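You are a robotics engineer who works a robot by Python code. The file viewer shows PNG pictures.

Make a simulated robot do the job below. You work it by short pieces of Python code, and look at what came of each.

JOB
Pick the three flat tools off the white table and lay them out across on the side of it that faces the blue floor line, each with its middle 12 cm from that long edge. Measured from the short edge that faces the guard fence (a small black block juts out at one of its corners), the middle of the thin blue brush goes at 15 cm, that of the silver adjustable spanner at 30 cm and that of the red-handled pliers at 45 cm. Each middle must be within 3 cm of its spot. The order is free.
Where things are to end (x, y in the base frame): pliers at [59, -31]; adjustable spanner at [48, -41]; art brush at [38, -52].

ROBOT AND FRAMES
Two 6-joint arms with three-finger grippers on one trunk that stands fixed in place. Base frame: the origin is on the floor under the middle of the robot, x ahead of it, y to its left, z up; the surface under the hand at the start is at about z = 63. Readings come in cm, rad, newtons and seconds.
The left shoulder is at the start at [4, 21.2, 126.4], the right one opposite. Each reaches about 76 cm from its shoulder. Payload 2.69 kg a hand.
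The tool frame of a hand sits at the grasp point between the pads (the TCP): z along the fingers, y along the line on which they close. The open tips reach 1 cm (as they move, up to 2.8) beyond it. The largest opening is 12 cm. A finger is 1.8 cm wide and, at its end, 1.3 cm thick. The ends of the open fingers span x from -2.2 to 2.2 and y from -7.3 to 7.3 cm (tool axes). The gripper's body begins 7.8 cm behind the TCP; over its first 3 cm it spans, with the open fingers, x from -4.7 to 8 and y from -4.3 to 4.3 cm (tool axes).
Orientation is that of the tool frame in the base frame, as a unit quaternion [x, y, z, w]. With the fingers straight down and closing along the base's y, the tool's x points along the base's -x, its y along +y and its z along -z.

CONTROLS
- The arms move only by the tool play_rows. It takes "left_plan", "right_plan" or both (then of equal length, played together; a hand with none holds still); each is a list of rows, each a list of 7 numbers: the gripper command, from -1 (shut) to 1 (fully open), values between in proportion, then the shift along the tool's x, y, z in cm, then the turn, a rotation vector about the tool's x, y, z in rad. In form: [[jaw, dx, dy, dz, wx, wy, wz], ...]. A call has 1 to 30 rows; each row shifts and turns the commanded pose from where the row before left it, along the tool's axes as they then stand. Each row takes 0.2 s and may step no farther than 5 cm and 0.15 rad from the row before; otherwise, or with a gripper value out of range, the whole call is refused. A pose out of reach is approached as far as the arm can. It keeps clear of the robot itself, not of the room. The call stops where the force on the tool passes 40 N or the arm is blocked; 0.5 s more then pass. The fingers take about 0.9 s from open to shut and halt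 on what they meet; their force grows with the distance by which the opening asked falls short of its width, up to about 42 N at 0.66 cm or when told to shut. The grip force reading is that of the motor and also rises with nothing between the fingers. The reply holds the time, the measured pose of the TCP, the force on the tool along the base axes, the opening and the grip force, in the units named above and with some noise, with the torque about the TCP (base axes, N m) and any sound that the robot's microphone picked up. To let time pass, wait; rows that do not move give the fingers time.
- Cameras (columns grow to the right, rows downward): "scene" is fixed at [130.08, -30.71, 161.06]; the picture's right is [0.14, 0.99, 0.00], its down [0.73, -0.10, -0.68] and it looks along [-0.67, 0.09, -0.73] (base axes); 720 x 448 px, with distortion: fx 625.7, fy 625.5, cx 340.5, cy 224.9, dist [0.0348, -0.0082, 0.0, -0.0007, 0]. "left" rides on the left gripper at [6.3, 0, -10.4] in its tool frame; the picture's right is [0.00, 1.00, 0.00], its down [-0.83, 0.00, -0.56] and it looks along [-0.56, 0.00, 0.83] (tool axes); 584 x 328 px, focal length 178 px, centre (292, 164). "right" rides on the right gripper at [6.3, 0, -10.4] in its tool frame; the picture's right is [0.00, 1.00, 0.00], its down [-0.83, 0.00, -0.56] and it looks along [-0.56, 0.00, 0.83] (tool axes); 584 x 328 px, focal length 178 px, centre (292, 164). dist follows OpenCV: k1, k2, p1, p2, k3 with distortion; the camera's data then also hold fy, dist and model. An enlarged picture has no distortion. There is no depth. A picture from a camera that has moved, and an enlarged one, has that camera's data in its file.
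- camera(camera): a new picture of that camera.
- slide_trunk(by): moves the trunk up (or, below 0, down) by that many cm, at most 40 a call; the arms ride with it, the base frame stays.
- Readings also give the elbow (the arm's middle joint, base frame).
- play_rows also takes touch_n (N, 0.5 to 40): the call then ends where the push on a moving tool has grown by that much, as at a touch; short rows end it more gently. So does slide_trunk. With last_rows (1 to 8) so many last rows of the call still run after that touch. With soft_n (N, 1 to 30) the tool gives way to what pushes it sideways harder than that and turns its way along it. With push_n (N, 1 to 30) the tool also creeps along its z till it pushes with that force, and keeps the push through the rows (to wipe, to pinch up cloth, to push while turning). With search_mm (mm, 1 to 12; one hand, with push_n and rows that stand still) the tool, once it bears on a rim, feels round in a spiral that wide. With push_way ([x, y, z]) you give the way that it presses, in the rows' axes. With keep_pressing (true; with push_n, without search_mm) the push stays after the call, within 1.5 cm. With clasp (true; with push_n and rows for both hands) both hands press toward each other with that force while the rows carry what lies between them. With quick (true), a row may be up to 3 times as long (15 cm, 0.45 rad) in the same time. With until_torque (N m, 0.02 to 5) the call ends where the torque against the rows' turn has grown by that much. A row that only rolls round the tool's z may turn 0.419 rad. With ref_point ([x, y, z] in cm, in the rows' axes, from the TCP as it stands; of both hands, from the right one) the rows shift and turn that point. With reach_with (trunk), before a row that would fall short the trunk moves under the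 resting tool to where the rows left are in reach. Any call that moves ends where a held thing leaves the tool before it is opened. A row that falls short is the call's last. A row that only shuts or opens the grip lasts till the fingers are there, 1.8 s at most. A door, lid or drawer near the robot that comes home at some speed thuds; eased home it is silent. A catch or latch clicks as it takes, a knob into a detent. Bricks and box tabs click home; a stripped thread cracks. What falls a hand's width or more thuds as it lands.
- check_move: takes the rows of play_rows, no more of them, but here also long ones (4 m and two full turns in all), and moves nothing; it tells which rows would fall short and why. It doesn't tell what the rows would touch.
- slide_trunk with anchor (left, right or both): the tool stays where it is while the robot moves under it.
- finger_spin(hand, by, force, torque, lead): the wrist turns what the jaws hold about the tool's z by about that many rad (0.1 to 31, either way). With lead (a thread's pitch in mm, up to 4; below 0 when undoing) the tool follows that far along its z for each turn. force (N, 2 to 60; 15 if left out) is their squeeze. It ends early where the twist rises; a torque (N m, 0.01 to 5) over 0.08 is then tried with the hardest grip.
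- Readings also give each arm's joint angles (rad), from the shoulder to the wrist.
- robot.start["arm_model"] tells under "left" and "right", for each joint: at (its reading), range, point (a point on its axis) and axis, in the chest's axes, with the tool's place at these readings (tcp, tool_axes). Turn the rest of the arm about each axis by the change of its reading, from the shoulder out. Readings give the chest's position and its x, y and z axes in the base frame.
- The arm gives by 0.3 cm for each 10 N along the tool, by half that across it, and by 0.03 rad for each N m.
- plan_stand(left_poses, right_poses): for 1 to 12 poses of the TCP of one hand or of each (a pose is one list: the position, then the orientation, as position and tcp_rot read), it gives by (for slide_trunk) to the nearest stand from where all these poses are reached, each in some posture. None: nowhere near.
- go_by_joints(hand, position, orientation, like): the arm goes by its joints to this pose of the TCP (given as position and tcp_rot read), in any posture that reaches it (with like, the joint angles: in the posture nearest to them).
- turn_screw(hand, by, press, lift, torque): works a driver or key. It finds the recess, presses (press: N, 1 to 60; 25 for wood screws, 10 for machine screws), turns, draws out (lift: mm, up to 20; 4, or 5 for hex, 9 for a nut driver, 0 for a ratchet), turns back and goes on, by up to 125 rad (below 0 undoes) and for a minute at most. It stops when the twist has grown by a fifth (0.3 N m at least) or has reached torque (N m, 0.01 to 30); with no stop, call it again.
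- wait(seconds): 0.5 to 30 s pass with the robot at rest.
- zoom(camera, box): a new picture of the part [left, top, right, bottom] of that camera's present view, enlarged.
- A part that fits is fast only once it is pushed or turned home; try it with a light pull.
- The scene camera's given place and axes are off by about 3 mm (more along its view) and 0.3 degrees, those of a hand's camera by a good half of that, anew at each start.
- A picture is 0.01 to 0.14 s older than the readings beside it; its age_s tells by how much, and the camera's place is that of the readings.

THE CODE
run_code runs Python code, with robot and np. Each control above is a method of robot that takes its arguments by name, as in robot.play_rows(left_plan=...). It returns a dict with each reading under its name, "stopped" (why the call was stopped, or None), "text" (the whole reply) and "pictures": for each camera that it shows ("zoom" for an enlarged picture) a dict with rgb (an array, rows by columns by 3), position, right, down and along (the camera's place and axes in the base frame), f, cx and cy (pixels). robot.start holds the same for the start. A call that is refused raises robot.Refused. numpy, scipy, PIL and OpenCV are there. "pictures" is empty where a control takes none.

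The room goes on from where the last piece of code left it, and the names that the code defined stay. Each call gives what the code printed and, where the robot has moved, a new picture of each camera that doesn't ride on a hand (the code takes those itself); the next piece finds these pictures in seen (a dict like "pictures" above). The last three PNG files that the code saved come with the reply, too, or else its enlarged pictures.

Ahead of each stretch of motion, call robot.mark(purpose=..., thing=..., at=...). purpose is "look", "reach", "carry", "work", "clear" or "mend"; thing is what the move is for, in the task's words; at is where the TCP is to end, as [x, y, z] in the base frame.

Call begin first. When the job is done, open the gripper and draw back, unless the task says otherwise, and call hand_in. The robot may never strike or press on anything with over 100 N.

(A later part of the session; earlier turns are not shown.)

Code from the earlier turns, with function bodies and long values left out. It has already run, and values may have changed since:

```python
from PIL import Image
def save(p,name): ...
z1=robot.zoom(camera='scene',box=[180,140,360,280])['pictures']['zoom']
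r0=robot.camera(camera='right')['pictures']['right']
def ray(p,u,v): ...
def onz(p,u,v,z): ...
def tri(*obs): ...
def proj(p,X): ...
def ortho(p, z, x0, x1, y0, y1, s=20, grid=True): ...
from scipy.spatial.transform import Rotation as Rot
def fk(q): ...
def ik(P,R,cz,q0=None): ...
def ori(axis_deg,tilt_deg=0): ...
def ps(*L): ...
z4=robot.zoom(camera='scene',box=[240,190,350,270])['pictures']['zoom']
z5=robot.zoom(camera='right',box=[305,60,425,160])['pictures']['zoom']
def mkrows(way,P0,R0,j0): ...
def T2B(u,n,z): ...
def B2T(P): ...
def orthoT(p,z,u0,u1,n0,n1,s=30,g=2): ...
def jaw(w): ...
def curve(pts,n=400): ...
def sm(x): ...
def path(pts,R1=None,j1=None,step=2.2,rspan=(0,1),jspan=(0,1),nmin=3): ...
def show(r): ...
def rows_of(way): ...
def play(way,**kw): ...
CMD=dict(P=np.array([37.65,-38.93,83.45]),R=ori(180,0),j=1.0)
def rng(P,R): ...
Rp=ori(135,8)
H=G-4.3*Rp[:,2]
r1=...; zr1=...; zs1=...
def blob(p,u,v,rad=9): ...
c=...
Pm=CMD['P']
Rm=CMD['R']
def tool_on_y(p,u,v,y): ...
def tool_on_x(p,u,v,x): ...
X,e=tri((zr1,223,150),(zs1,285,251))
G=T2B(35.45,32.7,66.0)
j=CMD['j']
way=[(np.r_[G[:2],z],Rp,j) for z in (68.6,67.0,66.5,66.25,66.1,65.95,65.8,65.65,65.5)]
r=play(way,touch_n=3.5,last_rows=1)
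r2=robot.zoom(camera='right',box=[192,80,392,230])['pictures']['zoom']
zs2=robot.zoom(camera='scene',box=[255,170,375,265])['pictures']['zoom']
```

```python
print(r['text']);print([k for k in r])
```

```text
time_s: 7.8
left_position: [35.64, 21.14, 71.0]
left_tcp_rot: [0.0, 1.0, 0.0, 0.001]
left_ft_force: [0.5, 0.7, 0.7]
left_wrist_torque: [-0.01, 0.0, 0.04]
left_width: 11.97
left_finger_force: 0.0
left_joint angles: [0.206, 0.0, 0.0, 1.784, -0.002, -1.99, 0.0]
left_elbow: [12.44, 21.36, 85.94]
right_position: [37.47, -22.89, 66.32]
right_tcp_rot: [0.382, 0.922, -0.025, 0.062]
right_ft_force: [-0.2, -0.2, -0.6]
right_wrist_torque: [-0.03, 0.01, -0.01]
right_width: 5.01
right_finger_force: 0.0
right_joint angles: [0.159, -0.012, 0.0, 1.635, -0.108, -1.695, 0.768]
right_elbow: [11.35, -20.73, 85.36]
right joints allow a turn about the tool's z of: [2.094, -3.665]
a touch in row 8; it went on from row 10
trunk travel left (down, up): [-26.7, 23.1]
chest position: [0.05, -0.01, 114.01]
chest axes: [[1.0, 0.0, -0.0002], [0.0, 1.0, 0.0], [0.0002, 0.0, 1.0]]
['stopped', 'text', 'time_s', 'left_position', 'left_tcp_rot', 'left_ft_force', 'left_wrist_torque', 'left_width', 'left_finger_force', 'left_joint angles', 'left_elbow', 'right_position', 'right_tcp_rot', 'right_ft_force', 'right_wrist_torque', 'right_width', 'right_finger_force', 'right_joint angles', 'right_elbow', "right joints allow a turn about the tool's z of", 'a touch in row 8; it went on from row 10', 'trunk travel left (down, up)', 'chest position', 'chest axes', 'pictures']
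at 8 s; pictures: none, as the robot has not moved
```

```python
CMD['P']=np.array([37.46,-22.85,66.32])
def play(way,**kw):
    r=robot.play_rows(right_plan=rows_of(way),**kw)
    CMD.update(P=np.array(way[-1][0]),R=way[-1][1],j=way[-1][2])
    show(r)
    ex=[l for l in r['text'].split('\n') if not l.startswith(('time_s','left_','right_','right joints','trunk travel','chest '))]
    if ex: print(ex)
    if r['stopped'] or any('touch' in l for l in ex): CMD['P']=np.array(r['right_position'])
    return r
robot.mark(purpose='reach',thing='red-handled pliers',at=[float(v) for v in CMD['P']])
r=play([(CMD['P'],Rp,-1.0)])
r3=robot.zoom(camera='right',box=[192,80,392,230])['pictures']['zoom'];save(r3,'r3.png')
zs3=robot.zoom(camera='scene',box=[255,170,375,265])['pictures']['zoom'];save(zs3,'zs3.png')
```

```text
stopped: None | t 8.6 | pos [37.49, -22.84, 66.33] T [35.46 32.65 66.33] cmd [ 37.46 -22.85  66.32] rot err [ 0.004  0.001 -0.   ]
  F [2.0, 0.1, -0.1] tq [0.04, -0.07, 0.03] w 2.49 ff 41.4 q [0.159, -0.014, 0.0, 1.637, -0.108, -1.695, 0.768] elbow [11.35, -20.73, 85.36] chest [0.07, -0.02, 114.01] left [35.64, 21.14, 71.0]
at 9 s; pictures: scene, r3.png, zs3.png
```

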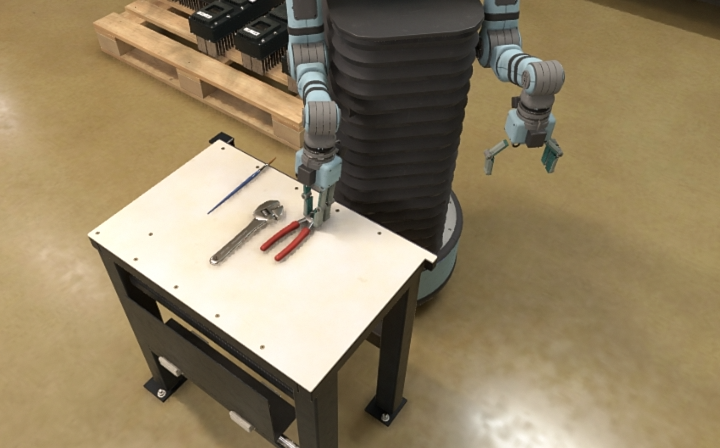

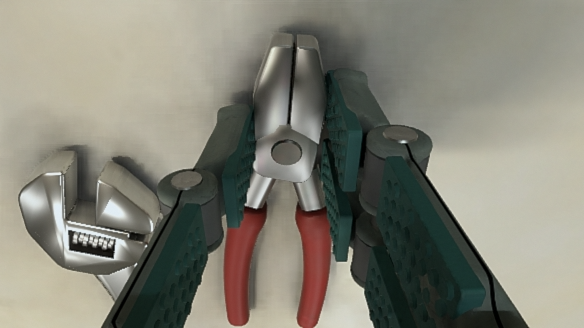

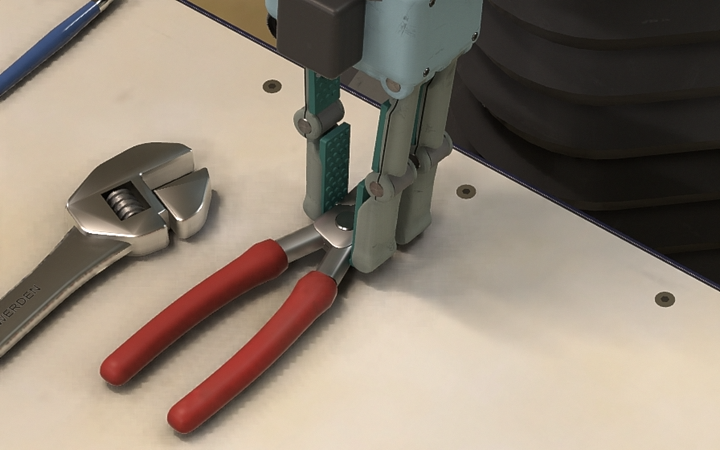

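```python
tip=B2T(onz(r3,295,35,63.9));h=(B2T(onz(r3,238,325,63.8))+B2T(onz(r3,307,327,63.8)))/2
tip0=B2T(onz(r2,294,31,63.9));h0=(B2T(onz(r2,256,326,63.8))+B2T(onz(r2,326,326,63.8)))/2
ang=np.degrees(np.arctan2(tip[0]-h[0],tip[1]-h[1]));mid=(tip+h)/2
print(tip,h,ang,mid,tip0,h0)
assert 0<ang<8
Rz=Rot.from_rotvec([0,0,np.radians(ang)]).as_matrix()
off=Rz@(CMD['P']-T2B(mid[0],mid[1],CMD['P'][2]))
zg=CMD['P'][2]
PL=T2B(45,12,zg)+off;Rpl=Rz@Rp
print(PL,B2T(PL))
A=CMD['P'].copy()
way=path([A+[0,0,4.0],(A+PL)/2+[0,0,7.5],PL+[0,0,7.5]],Rpl,-1,step=2.2,rspan=(.2,.9))
c=robot.check_move(right_plan=rows_of(way));print(len(way),c['text'])
if 'every row is in reach' in c['text']:
    robot.mark(purpose='carry',thing='red-handled pliers',at=[float(v) for v in PL])
    r=play(way)
    r4=robot.zoom(camera='right',box=[192,80,392,230])['pictures']['zoom'];save(r4,'r4.png')
    r4f=robot.camera(camera='right')['pictures']['right'];save(r4f,'r4f.png')
    zs4=robot.zoom(camera='scene',box=[190,190,370,330])['pictures']['zoom'];save(zs4,'zs4.png')
```

```text
[35.43 35.65 63.9 ] [34.255 17.755 63.8  ] 3.756694065386058 [34.8425 26.7025 63.85  ] [35.33 35.75 63.9 ] [35.3  17.75 63.8 ]
[ 54.74340162 -26.32245426  66.32      ] [45.2  17.98 66.32]
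15 every row is in reach
stopped: None | t 12.0 | pos [54.79, -26.34, 73.7] T [45.22 17.94 73.7 ] cmd [ 54.74 -26.32  73.82] rot err [ 0.003 -0.     0.003]
  F [0.7, -0.7, -2.1] tq [0.09, 0.09, 0.0] w 2.53 ff 42.0 q [0.89, 0.065, 0.0, 0.705, -0.042, -1.487, 0.67] elbow [28.62, -22.91, 97.82] chest [-0.08, -0.01, 114.05] left [35.66, 21.13, 70.99]
at 12 s; pictures: scene, r4.png, r4f.png, zs4.png
```

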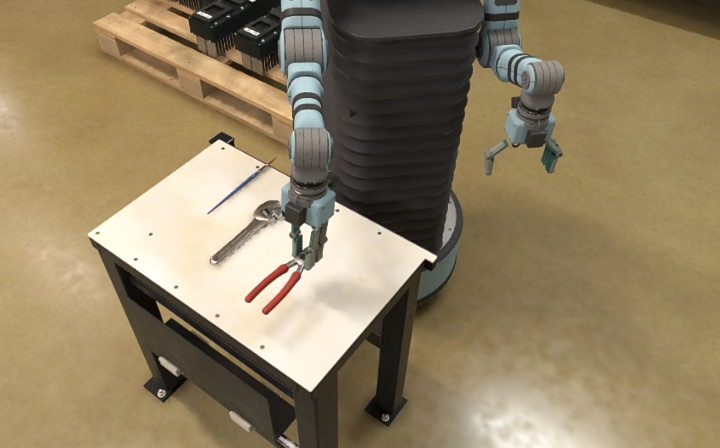

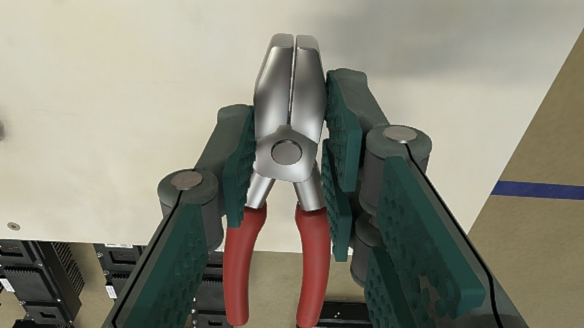

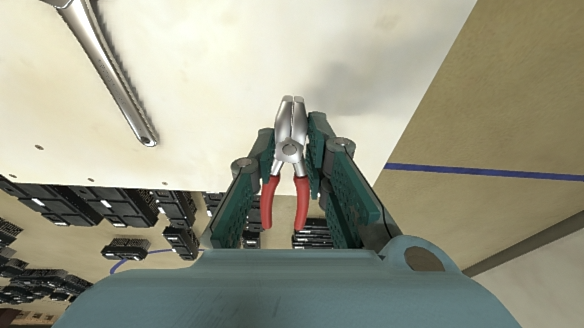

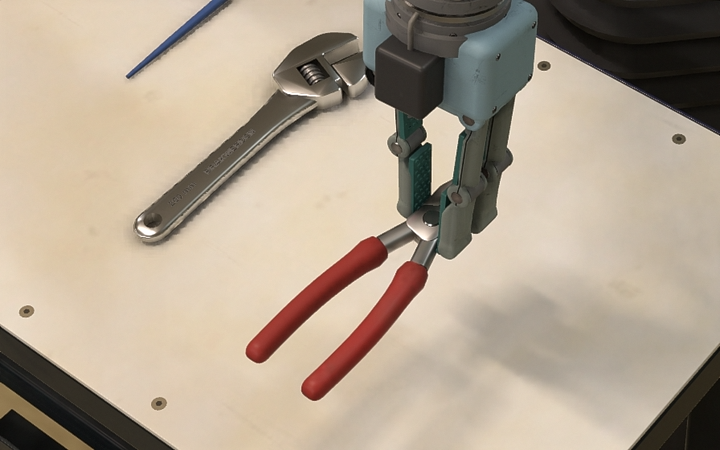

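```python
robot.mark(purpose='carry',thing='red-handled pliers',at=[float(v) for v in PL])
r=robot.slide_trunk(by=-6.0);CMD['P']=CMD['P']+[0,0,-6.0];show(r)
way=[(np.r_[PL[:2],z],Rpl,-1) for z in (67.2,66.8,66.55,66.4,66.3)]
c=robot.check_move(right_plan=rows_of(way));print(c['text'])
if 'every row is in reach' in c['text'] and not r['stopped']:
    r=play(way,touch_n=4)
r5=robot.zoom(camera='right',box=[192,80,392,230])['pictures']['zoom'];save(r5,'r5.png')
zs5=robot.zoom(camera='scene',box=[200,220,360,350])['pictures']['zoom'];save(zs5,'zs5.png')
```

```text
stopped: None | t 13.3 | pos [54.77, -26.43, 67.84] T [45.14 17.89 67.84] cmd [ 54.74 -26.32  67.82] rot err [0.004 0.001 0.003]
  F [-0.4, 0.3, -2.7] tq [0.09, 0.08, -0.01] w 2.53 ff 41.8 q [0.894, 0.066, 0.0, 0.698, -0.042, -1.485, 0.67] elbow [28.53, -22.99, 91.91] chest [0.16, 0.01, 108.11] left [35.74, 21.22, 65.08]
every row is in reach
stopped: None | t 14.7 | pos [54.73, -26.28, 66.28] T [45.22 18.02 66.28] cmd [ 54.74 -26.32  66.3 ] rot err [ 0.003 -0.     0.003]
  F [-0.7, -0.9, -1.2] tq [0.07, 0.11, 0.0] w 2.53 ff 41.8 q [0.904, 0.063, 0.0, 0.614, -0.044, -1.408, 0.674] elbow [28.85, -22.94, 92.05] chest [0.17, 0.01, 108.12] left [35.76, 21.22, 65.03]
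at 15 s; pictures: scene, r5.png, zs5.png
```

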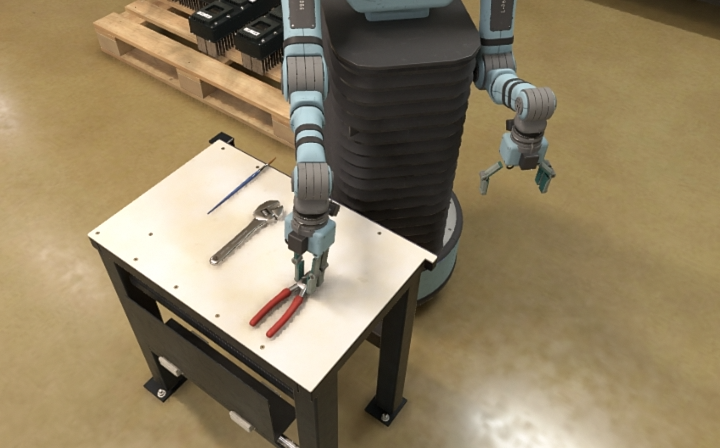

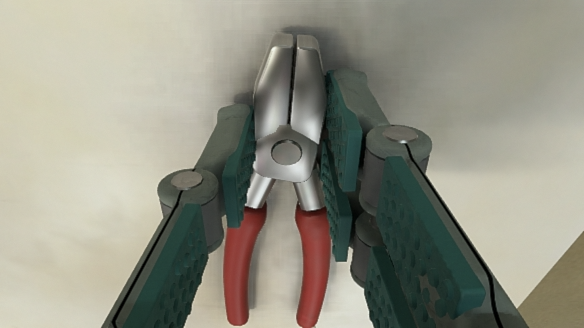

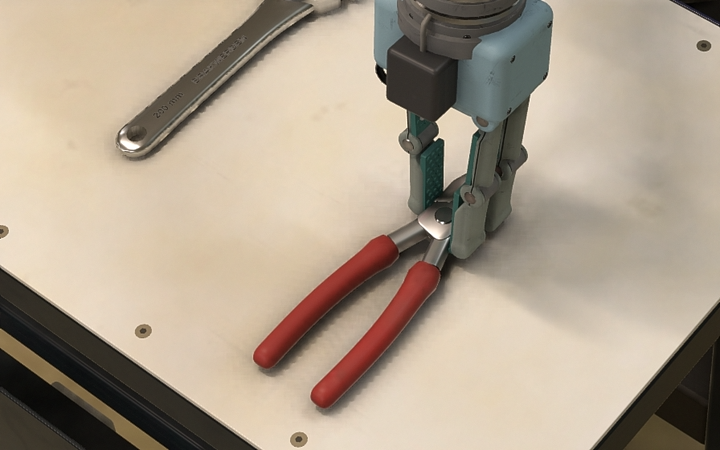

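```python
j5=jaw(5.0);A=CMD['P'].copy()
robot.mark(purpose='clear',thing='red-handled pliers',at=[float(v) for v in A+[0,0,2.8]])
r=play([(A,Rpl,j5),(A+[0,0,.7],Rpl,j5),(A+[0,0,1.8],Rpl,j5),(A+[0,0,2.8],Rpl,j5)])
Rs=ori(135,0);GS=T2B(26.7,21.0,66.0)
way=path([CMD['P']+[-3,-2,1.3],GS+[2,1.5,4.2],GS+[0,0,3.4]],Rs,j5,step=2.8)
c=robot.check_move(right_plan=rows_of(way));print(len(way),c['text'])
if 'every row is in reach' in c['text'] and not r['stopped']:
    robot.mark(purpose='reach',thing='silver adjustable spanner',at=[float(v) for v in GS])
    r=play(way)
r6=robot.zoom(camera='right',box=[172,30,412,230])['pictures']['zoom'];save(r6,'r6.png')
r6f=robot.camera(camera='right')['pictures']['right']
zs6=robot.zoom(camera='scene',box=[170,170,370,350])['pictures']['zoom']
Image.fromarray(orthoT(r6,63.9,20,34,7,33,s=30)).save('o1.png')
Image.fromarray(orthoT(zs6,63.7,20,52,-2,33,s=20)).save('o2.png')
```

```text
stopped: None | t 16.2 | pos [54.88, -26.26, 68.95] T [45.34 17.93 68.95] cmd [ 54.74 -26.32  69.1 ] rot err [-0.005  0.     0.002]
  F [-0.4, -0.1, 0.1] tq [0.01, -0.01, 0.01] w 5.08 ff 0.1 q [0.892, 0.061, 0.0, 0.752, -0.052, -1.536, 0.67] elbow [28.36, -23.13, 92.14] chest [0.13, 0.03, 108.13] left [35.74, 21.23, 65.03]
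11 every row is in reach
stopped: None | t 18.8 | pos [39.57, -37.26, 69.37] T [26.74 20.98 69.37] cmd [ 39.53 -37.27  69.4 ] rot err [-0.005 -0.002 -0.   ]
  F [-0.4, 0.1, -0.3] tq [0.01, -0.03, 0.0] w 5.08 ff 0.0 q [0.387, 0.506, 0.0, 1.534, 0.494, -1.923, 0.764] elbow [16.21, -35.26, 85.65] chest [0.13, 0.01, 108.13] left [35.74, 21.21, 65.04]
at 19 s; pictures: scene, r6.png, o1.png, o2.png
```

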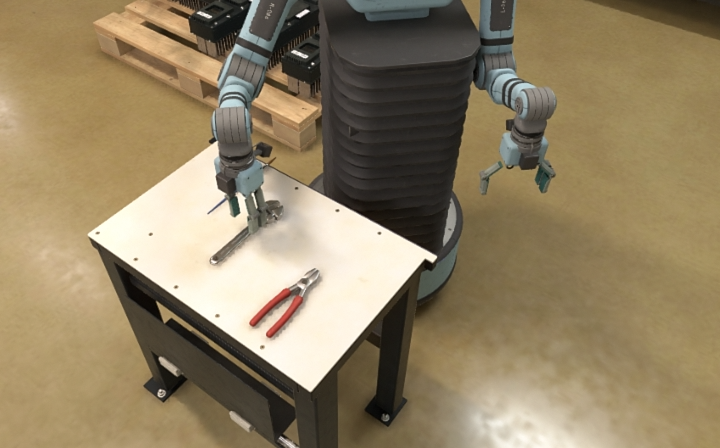

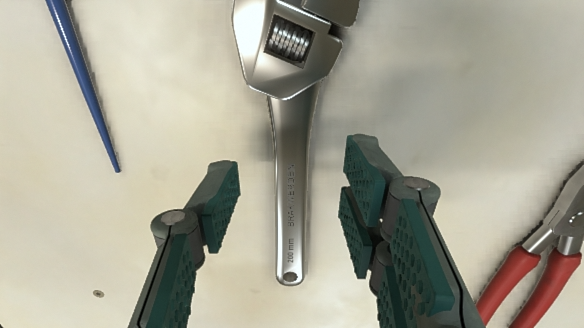

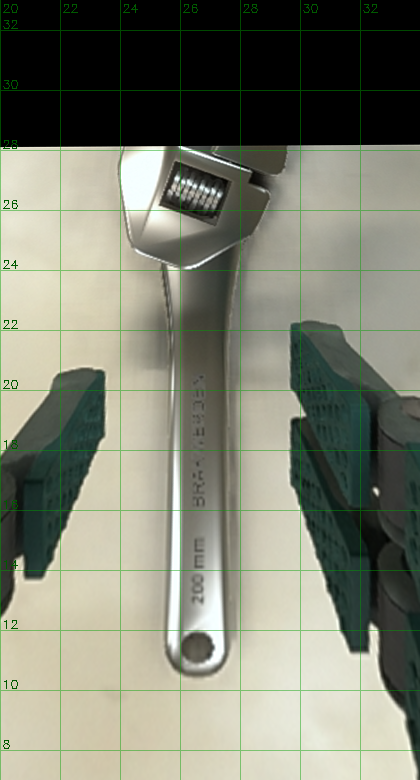

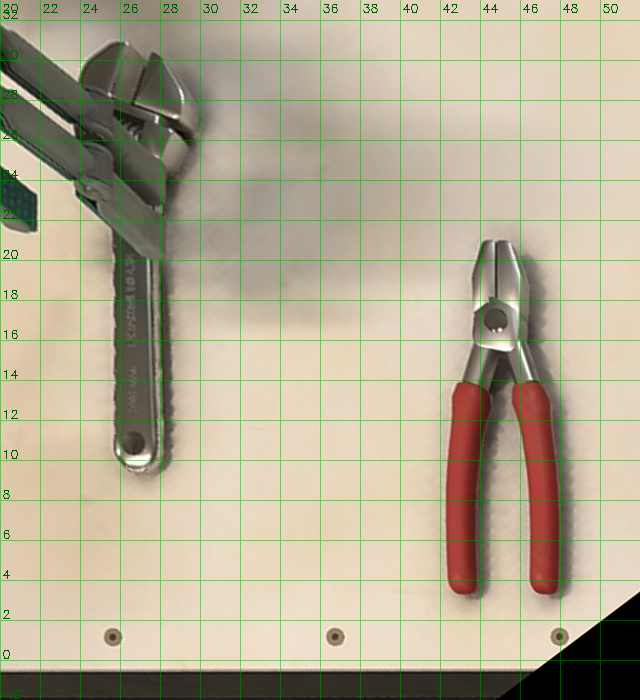

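```python
GS=T2B(26.68,21.0,66.03)
robot.mark(purpose='reach',thing='silver adjustable spanner',at=[float(v) for v in GS])
way=[(np.r_[GS[:2],z],Rs,j5) for z in (68.6,67.4,66.6,66.2,66.03)]+[(GS,Rs,-1)]
r=play(way)
r7=robot.camera(camera='right')['pictures']['right'];save(r7,'r7.png')
zs7=robot.zoom(camera='scene',box=[190,175,310,275])['pictures']['zoom'];save(zs7,'zs7.png')
Image.fromarray(orthoT(r7,63.7,20,34,7,33,s=30)).save('o1.png')
```

```text
stopped: None | t 21.6 | pos [39.5, -37.32, 66.12] T [26.64 20.99 66.12] cmd [ 39.52 -37.29  66.03] rot err [-0.004  0.002 -0.   ]
  F [0.5, 0.3, -0.3] tq [-0.03, -0.02, -0.01] w 2.28 ff 41.7 q [0.363, 0.469, 0.0, 1.442, 0.447, -1.819, 0.724] elbow [16.12, -34.5, 84.74] chest [0.15, -0.01, 108.12] left [35.75, 21.2, 65.03]
at 22 s; pictures: scene, r7.png, zs7.png, o1.png
```

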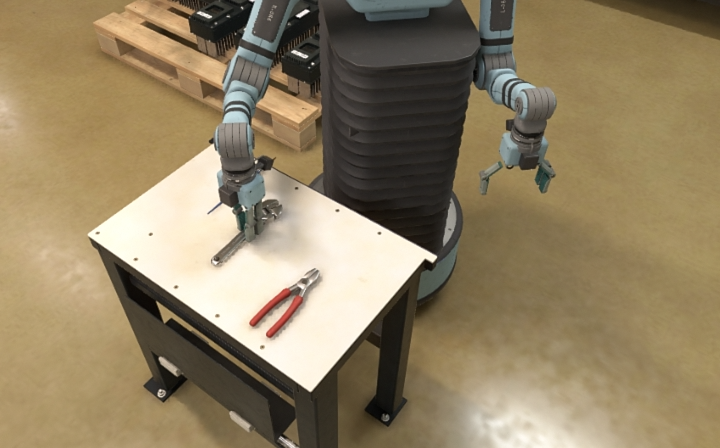

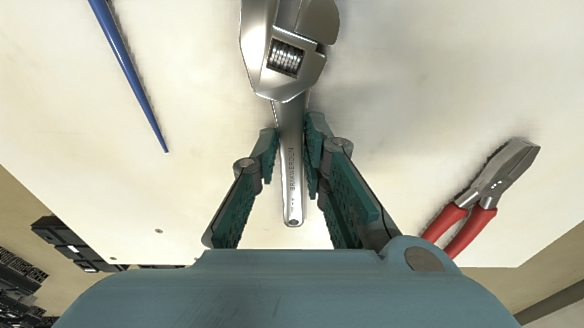

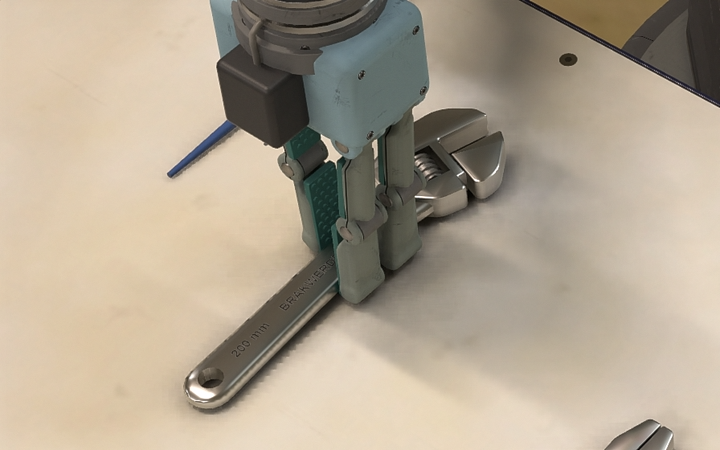

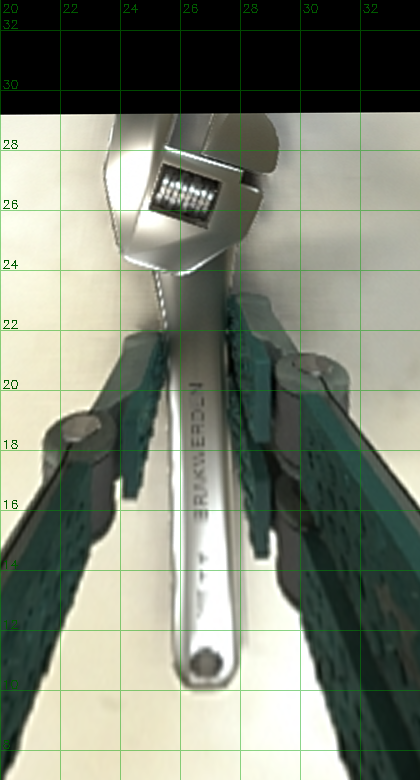

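```python
Rs2=ori(135-1.5,0);PS=T2B(30.0,12.6,66.08);A=CMD['P'].copy()
way=path([A+[0,0,3.6],PS+[0,0,3.6],PS+[0,0,.12]],Rs2,-1,step=1.7,rspan=(.25,.75))+[(PS,Rs2,-1)]
c=robot.check_move(right_plan=rows_of(way));print(len(way),c['text']);print([B2T(w[0]).tolist() for w in way])
if 'every row is in reach' in c['text']:
    robot.mark(purpose='carry',thing='silver adjustable spanner',at=[float(v) for v in PS])
    r=play(way)
r8=robot.camera(camera='right')['pictures']['right'];save(r8,'r8.png')
zs8=robot.zoom(camera='scene',box=[150,150,330,320])['pictures']['zoom'];save(zs8,'zs8.png')
Image.fromarray(orthoT(zs8,63.5,10,52,-2,44,s=18)).save('o1.png')
```

```text
13 every row is in reach
[[26.68, 20.99, 66.29], [26.71, 20.91, 67.0], [26.86, 20.55, 68.0], [27.2, 19.68, 68.95], [27.73, 18.35, 69.49], [28.32, 16.85, 69.65], [28.91, 15.35, 69.54], [29.45, 14.0, 69.05], [29.81, 13.08, 68.15], [29.96, 12.69, 67.16], [30.0, 12.61, 66.46], [30.0, 12.6, 66.2], [30.0, 12.6, 66.08]]
stopped: None | t 24.6 | pos [47.86, -40.96, 66.2] T [29.98 12.5  66.2 ] cmd [ 47.8  -40.88  66.08] rot err [ 0.004  0.005 -0.   ]
  F [0.2, -0.4, -3.5] tq [-0.03, -0.03, -0.01] w 2.28 ff 41.7 q [0.82, 0.408, 0.0, 0.67, 0.276, -1.538, 0.497] elbow [25.72, -32.91, 91.88] chest [0.16, -0.01, 108.13] left [35.76, 21.21, 65.03]
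at 25 s; pictures: scene, r8.png, zs8.png, o1.png
```

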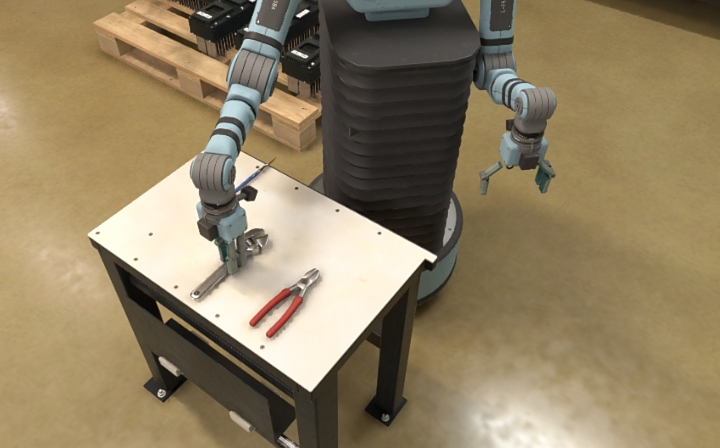

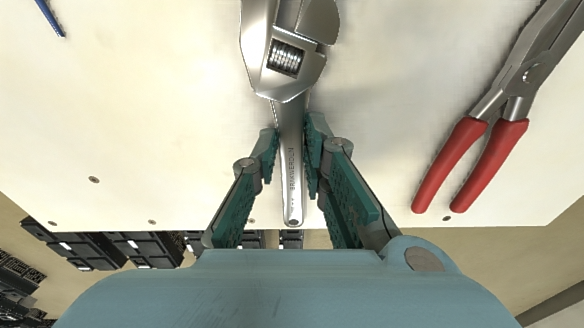

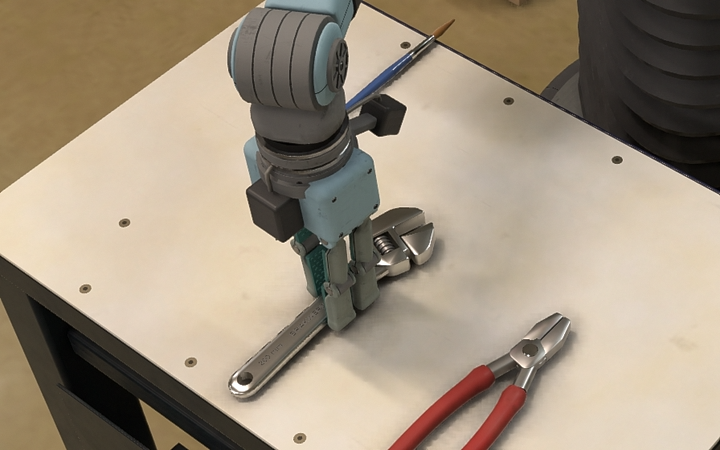

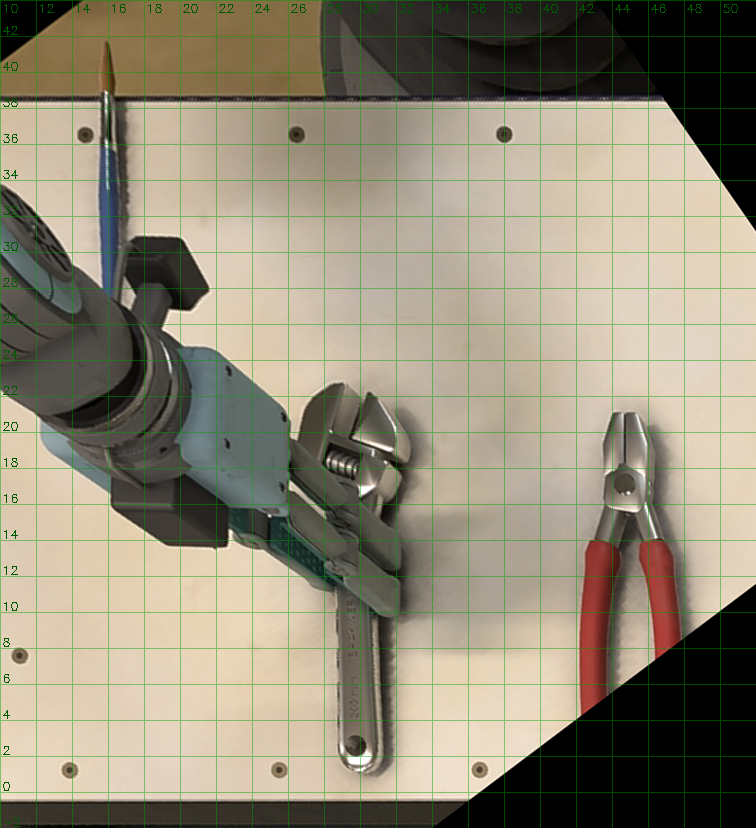

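```python
j4=jaw(4.0);A=CMD['P']+[0,0,-.14]
robot.mark(purpose='clear',thing='silver adjustable spanner',at=[float(v) for v in A+[0,0,2.8]])
r=play([(A,Rs2,-1),(A,Rs2,j4),(A+[0,0,.7],Rs2,j4),(A+[0,0,1.8],Rs2,j4),(A+[0,0,2.8],Rs2,j4)])
Rb=ori(135.8,0);GB=T2B(15.85,32.0,66.0)
way=path([CMD['P']+[-3,.5,1.4],GB+[3,-.5,4.2],GB+[0,0,3.0]],Rb,j4,step=3.0)
c=robot.check_move(right_plan=rows_of(way));print(len(way),c['text'])
if 'every row is in reach' in c['text'] and not r['stopped']:
    robot.mark(purpose='reach',thing='thin blue brush',at=[float(v) for v in GB])
    r=play(way)
r9=robot.zoom(camera='right',box=[152,0,432,230])['pictures']['zoom'];save(r9,'r9.png')
zs9=robot.zoom(camera='scene',box=[150,140,340,345])['pictures']['zoom']
Image.fromarray(orthoT(r9,63.5,10,22,17,42,s=32,g=1)).save('o1.png')
Image.fromarray(orthoT(zs9,63.5,10,52,-2,44,s=18)).save('o2.png')
```

```text
stopped: None | t 27.1 | pos [47.87, -40.99, 68.78] T [29.97 12.47 68.78] cmd [ 47.8  -40.88  68.74] rot err [0.001 0.002 0.002]
  F [-0.5, 0.2, 0.0] tq [-0.01, -0.01, 0.01] w 4.0 ff 0.1 q [0.798, 0.426, 0.0, 0.815, 0.295, -1.656, 0.524] elbow [25.16, -33.47, 91.47] chest [0.14, 0.02, 108.13] left [35.74, 21.22, 65.03]
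13 every row is in reach
stopped: None | t 30.1 | pos [24.14, -37.24, 69.01] T [15.84 31.9  69.01] cmd [ 24.08 -37.16  69.  ] rot err [-0.006 -0.004 -0.004]
  F [-0.4, 0.7, -0.8] tq [0.02, 0.03, -0.03] w 4.0 ff 0.0 q [-0.319, 1.016, 0.0, 2.142, 0.934, -1.576, 1.253] elbow [1.98, -45.92, 92.73] chest [0.12, 0.02, 108.13] left [35.73, 21.22, 65.04]
at 30 s; pictures: scene, r9.png, o1.png, o2.png
```

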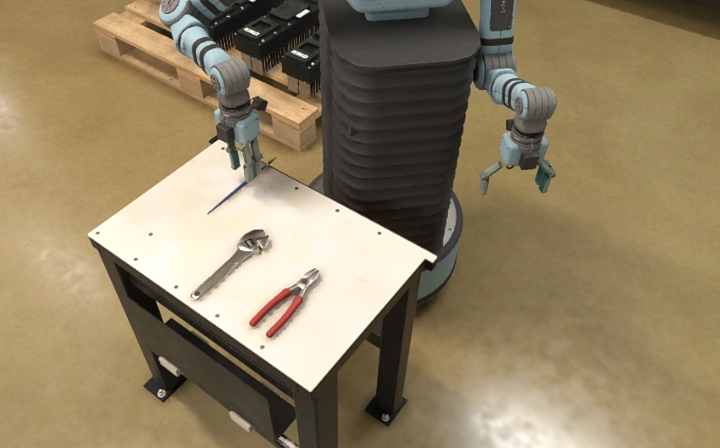

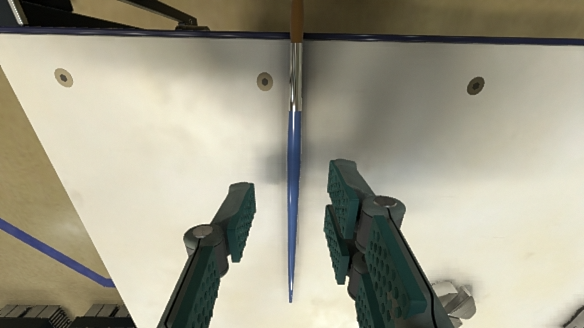

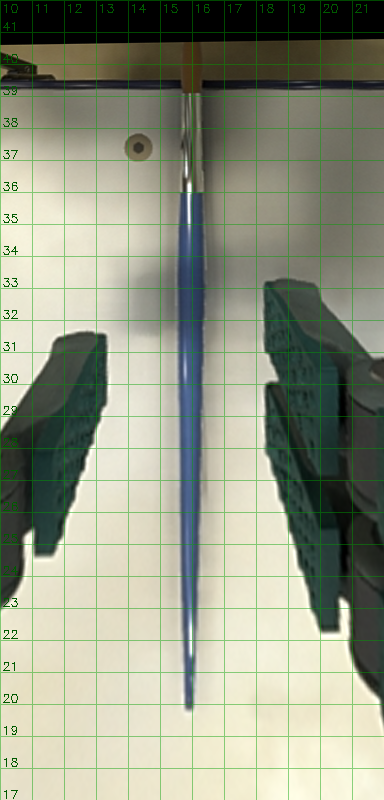

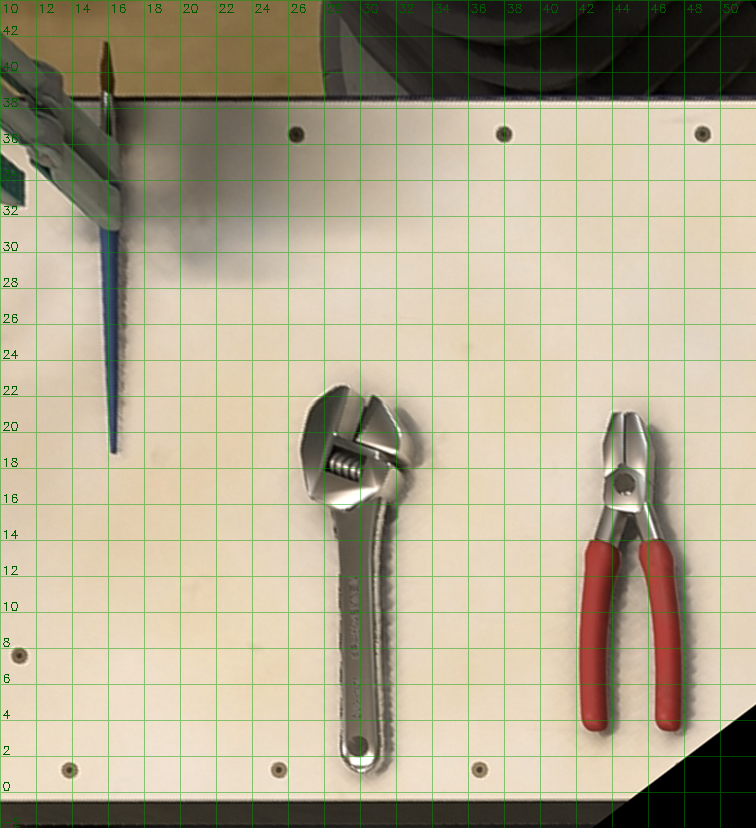

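```python
Rb=ori(135.0,0);GB=T2B(15.92,32.0,65.9);j3=jaw(2.8)
robot.mark(purpose='reach',thing='thin blue brush',at=[float(v) for v in GB])
way=[(np.r_[GB[:2],z],Rb,j3) for z in (67.8,66.7,66.25,66.05,65.92,65.8,65.68,65.56,65.44)]
way.append((np.r_[GB[:2],65.54],Rb,j3))
r=play(way,touch_n=3.0,last_rows=1)
if 65.6<r['right_position'][2]<66.15 and not r['stopped']:
    jb=jaw(0.35)
    r=play([(CMD['P'],Rb,jb)])
r10=robot.zoom(camera='right',box=[202,60,382,230])['pictures']['zoom'];save(r10,'r10.png')
zs10=robot.zoom(camera='scene',box=[190,135,300,225])['pictures']['zoom'];save(zs10,'zs10.png')
```

```text
stopped: None | t 33.3 | pos [24.15, -37.14, 65.93] T [15.92 31.97 65.93] cmd [ 24.13 -37.12  65.54] rot err [-0.003 -0.003  0.001]
  F [0.7, -0.2, 1.2] tq [0.02, 0.0, -0.02] w 2.79 ff 0.0 q [-0.302, 0.878, 0.0, 2.056, 0.822, -1.59, 1.15] elbow [0.94, -44.0, 89.46] chest [0.13, 0.02, 108.12] left [35.74, 21.22, 65.03]
['a touch in row 7; it went on from row 10']
stopped: None | t 34.0 | pos [24.16, -37.16, 65.9] T [15.91 31.95 65.9 ] cmd [ 24.15 -37.14  65.93] rot err [-0.003 -0.003  0.001]
  F [-0.7, 0.3, 0.2] tq [-0.02, -0.02, 0.01] w 0.93 ff 29.5 q [-0.302, 0.878, 0.0, 2.054, 0.822, -1.59, 1.148] elbow [0.99, -43.36, 89.5] chest [0.12, 0.02, 108.13] left [35.73, 21.22, 65.04]
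at 34 s; pictures: scene, r10.png, zs10.png
```

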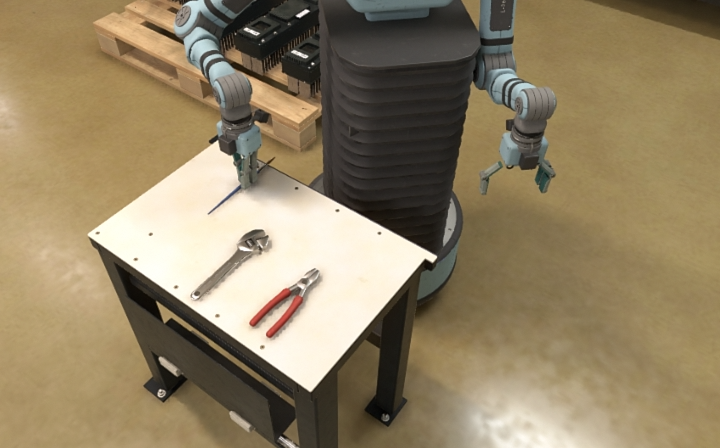

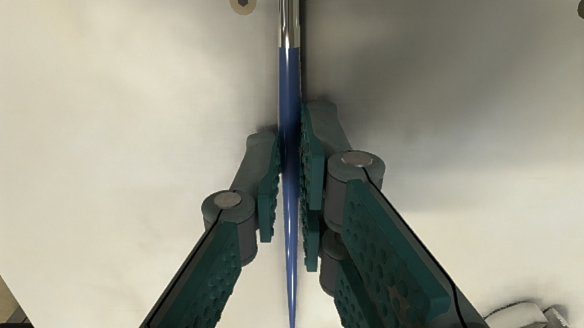

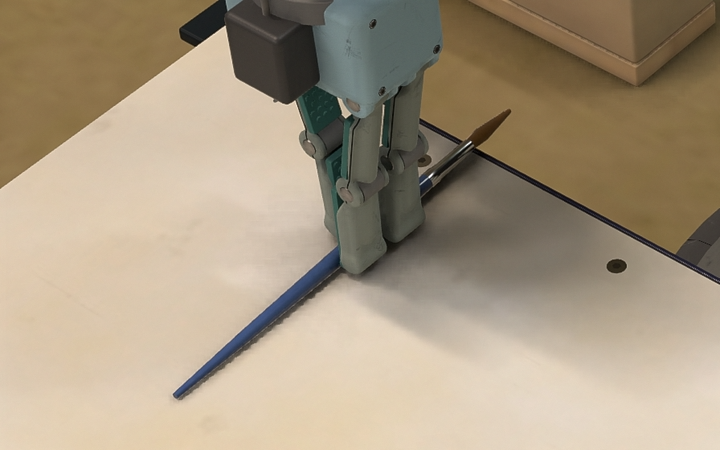

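```python
Rb2=ori(134.2,0);PB=T2B(15.0,13.45,65.88);A=CMD['P'].copy()
way=path([A+[0,0,4.0],PB+[0,0,4.0],PB+[0,0,.45]],Rb2,jb,step=2.4,rspan=(.25,.75))
c=robot.check_move(right_plan=rows_of(way));print(len(way),c['text'])
if 'every row is in reach' in c['text']:
    robot.mark(purpose='carry',thing='thin blue brush',at=[float(v) for v in PB])
    r=play(way)
    if not r['stopped'] and r['right_width']>0.7:
        r=play([(np.r_[PB[:2],z],Rb2,jb) for z in (66.15,66.0,65.9,65.82)],touch_n=2.5)
r11=robot.zoom(camera='right',box=[202,60,382,230])['pictures']['zoom'];save(r11,'r11.png')
zs11=robot.zoom(camera='scene',box=[115,165,255,280])['pictures']['zoom'];save(zs11,'zs11.png')
Image.fromarray(orthoT(zs11,63.3,4,34,-2,28,s=22)).save('o1.png')
```

```text
14 every row is in reach
stopped: None | t 37.1 | pos [36.62, -50.95, 66.42] T [14.97 13.39 66.42] cmd [ 36.6  -50.88  66.33] rot err [ 0.002 -0.001  0.005]
  F [0.8, -0.1, -0.3] tq [0.0, 0.01, -0.01] w 0.93 ff 29.1 q [0.379, 0.773, 0.0, 1.112, 0.709, -1.606, 0.482] elbow [14.36, -41.72, 89.75] chest [0.13, 0.01, 108.12] left [35.74, 21.21, 65.03]
stopped: None | t 38.1 | pos [36.62, -50.88, 65.96] T [15.02 13.44 65.96] cmd [ 36.6  -50.88  65.82] rot err [-0.003 -0.003  0.005]
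  F [-0.7, -0.4, 2.3] tq [0.01, 0.03, 0.02] w 0.93 ff 29.6 q [0.38, 0.766, 0.0, 1.094, 0.698, -1.592, 0.473] elbow [14.34, -41.58, 89.36] chest [0.11, 0.04, 108.13] left [35.73, 21.23, 65.04]
at 38 s; pictures: scene, r11.png, zs11.png, o1.png
```

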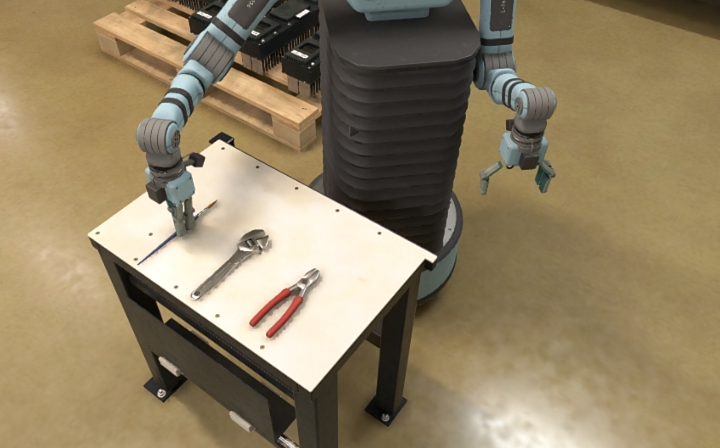

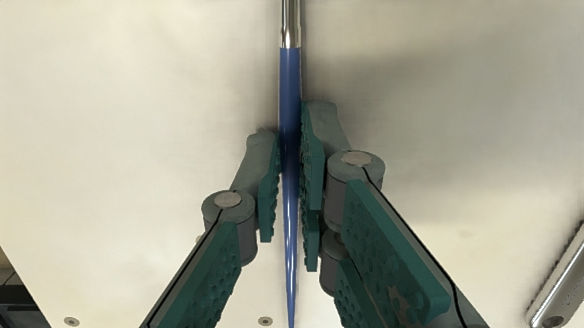

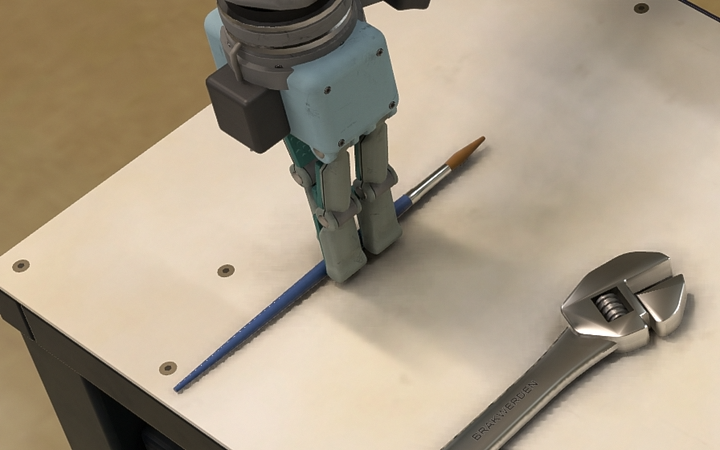

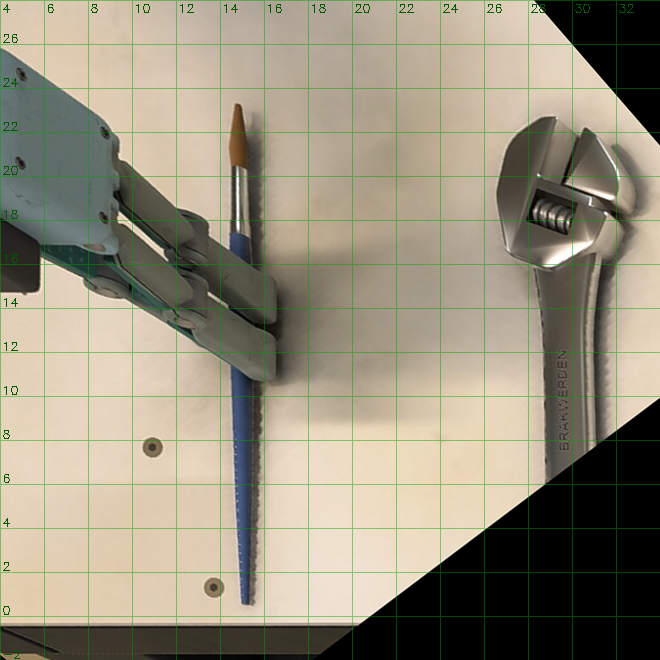

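```python
A=CMD['P'].copy();keep=dict(CMD)
pre=[(A+[0,0,.08],Rb2,jaw(1.3)),(A+[0,0,.2],Rb2,jaw(2.4)),(A+[0,0,.5],Rb2,jaw(3.5))]
CMD.update(P=pre[-1][0],j=pre[-1][2])
E=A+[-5,3,12]
way=pre+path([A+[0,0,8],E],Rb2,1.0,step=2.8,jspan=(.2,.9))
CMD.update(keep)
c=robot.check_move(right_plan=rows_of(way));print(len(way),c['text'],ik(E,Rb2,108.1))
if 'every row is in reach' in c['text']:
    robot.mark(purpose='clear',thing='thin blue brush',at=[float(v) for v in E])
    r=play(way)
r12=robot.camera(camera='right')['pictures']['right'];save(r12,'r12.png')
zs12=robot.zoom(camera='scene',box=[75,125,445,400])['pictures']['zoom'];save(zs12,'zs12.png')
Image.fromarray(orthoT(zs12,63.0,-3,64,-3,42,s=14,g=3)).save('o1.png')
```

```text
11 every row is in reach (array([ 0.08465779,  1.19393709,  1.71166729,  1.20858229, -1.70666273,
        0.93164853]), np.float64(3.011324953309395e-14), array([  7.65459501, -48.44940143,  97.60643769]))
stopped: None | t 41.1 | pos [31.63, -47.72, 77.92] T [13.72 19.2  77.92] cmd [ 31.6  -47.88  77.82] rot err [-0.004 -0.     0.003]
  F [-0.2, 0.0, -0.8] tq [0.0, 0.02, 0.0] w 12.01 ff 0.0 q [0.084, 1.197, 0.0, 1.721, 1.208, -1.707, 0.939] elbow [7.83, -48.64, 97.66] chest [0.13, 0.01, 108.12] left [35.74, 21.21, 65.04]
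at 41 s; pictures: scene, r12.png, zs12.png, o1.png
```

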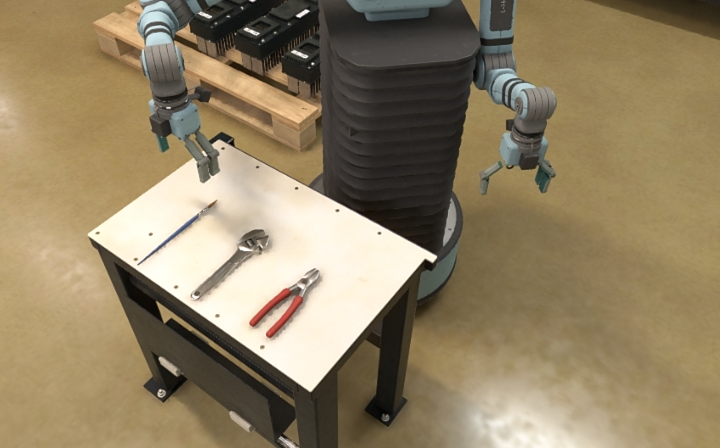

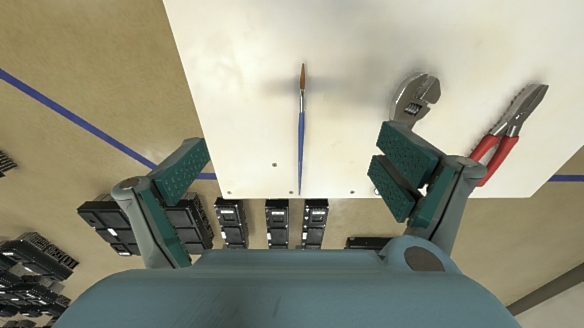

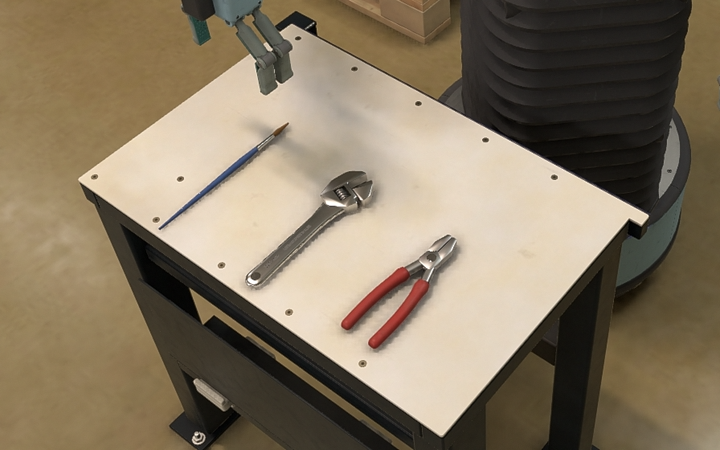

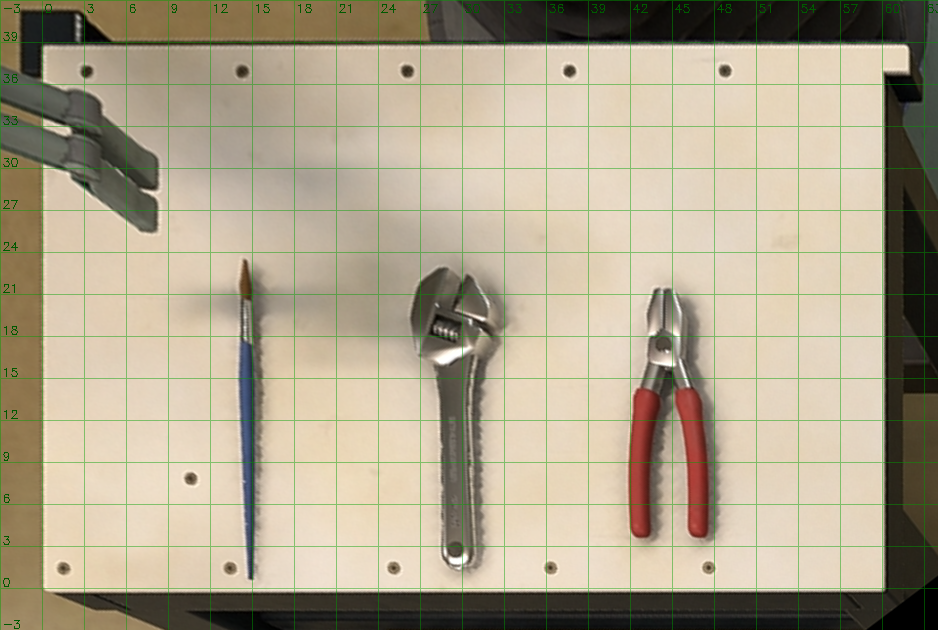

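```python
for n,a,b,z,t in [('brush',(159,229),(289,122),63.35,(38,-52)),('spanner',(250,286),(364,175),63.6,(48,-41)),('pliers',(358,338),(451,237),63.7,(59,-31))]:
    m=(onz(zs12,*a,z)+onz(zs12,*b,z))/2
    print(n,m[:2].round(1),'along/in',B2T(m)[:2],'off',np.linalg.norm(m[:2]-t).round(2))
z13=robot.zoom(camera='scene',box=[75,125,445,400])['pictures']['zoom'];save(z13,'z13.png')
```

```text
brush [ 37.7 -51.9] along/in [15.02 11.96] off 0.35
spanner [ 48.5 -41.6] along/in [29.99 11.63] off 0.75
pliers [ 58.8 -30.6] along/in [45.06 12.09] off 0.45
at 41 s; pictures: z13.png
```

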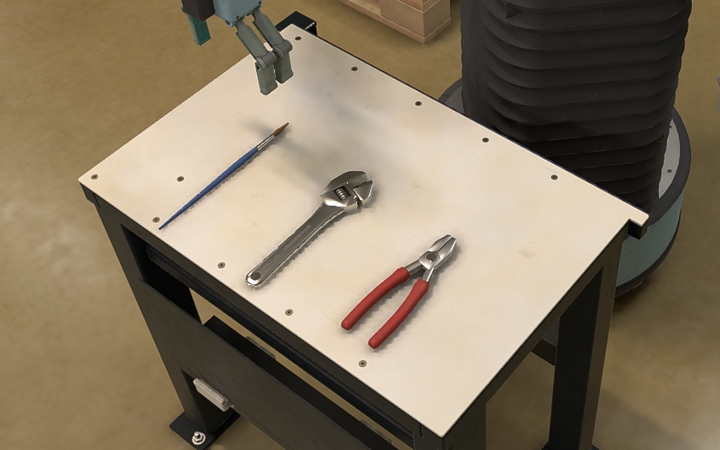

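Request:
hand_in()

```text
Handed in.
```

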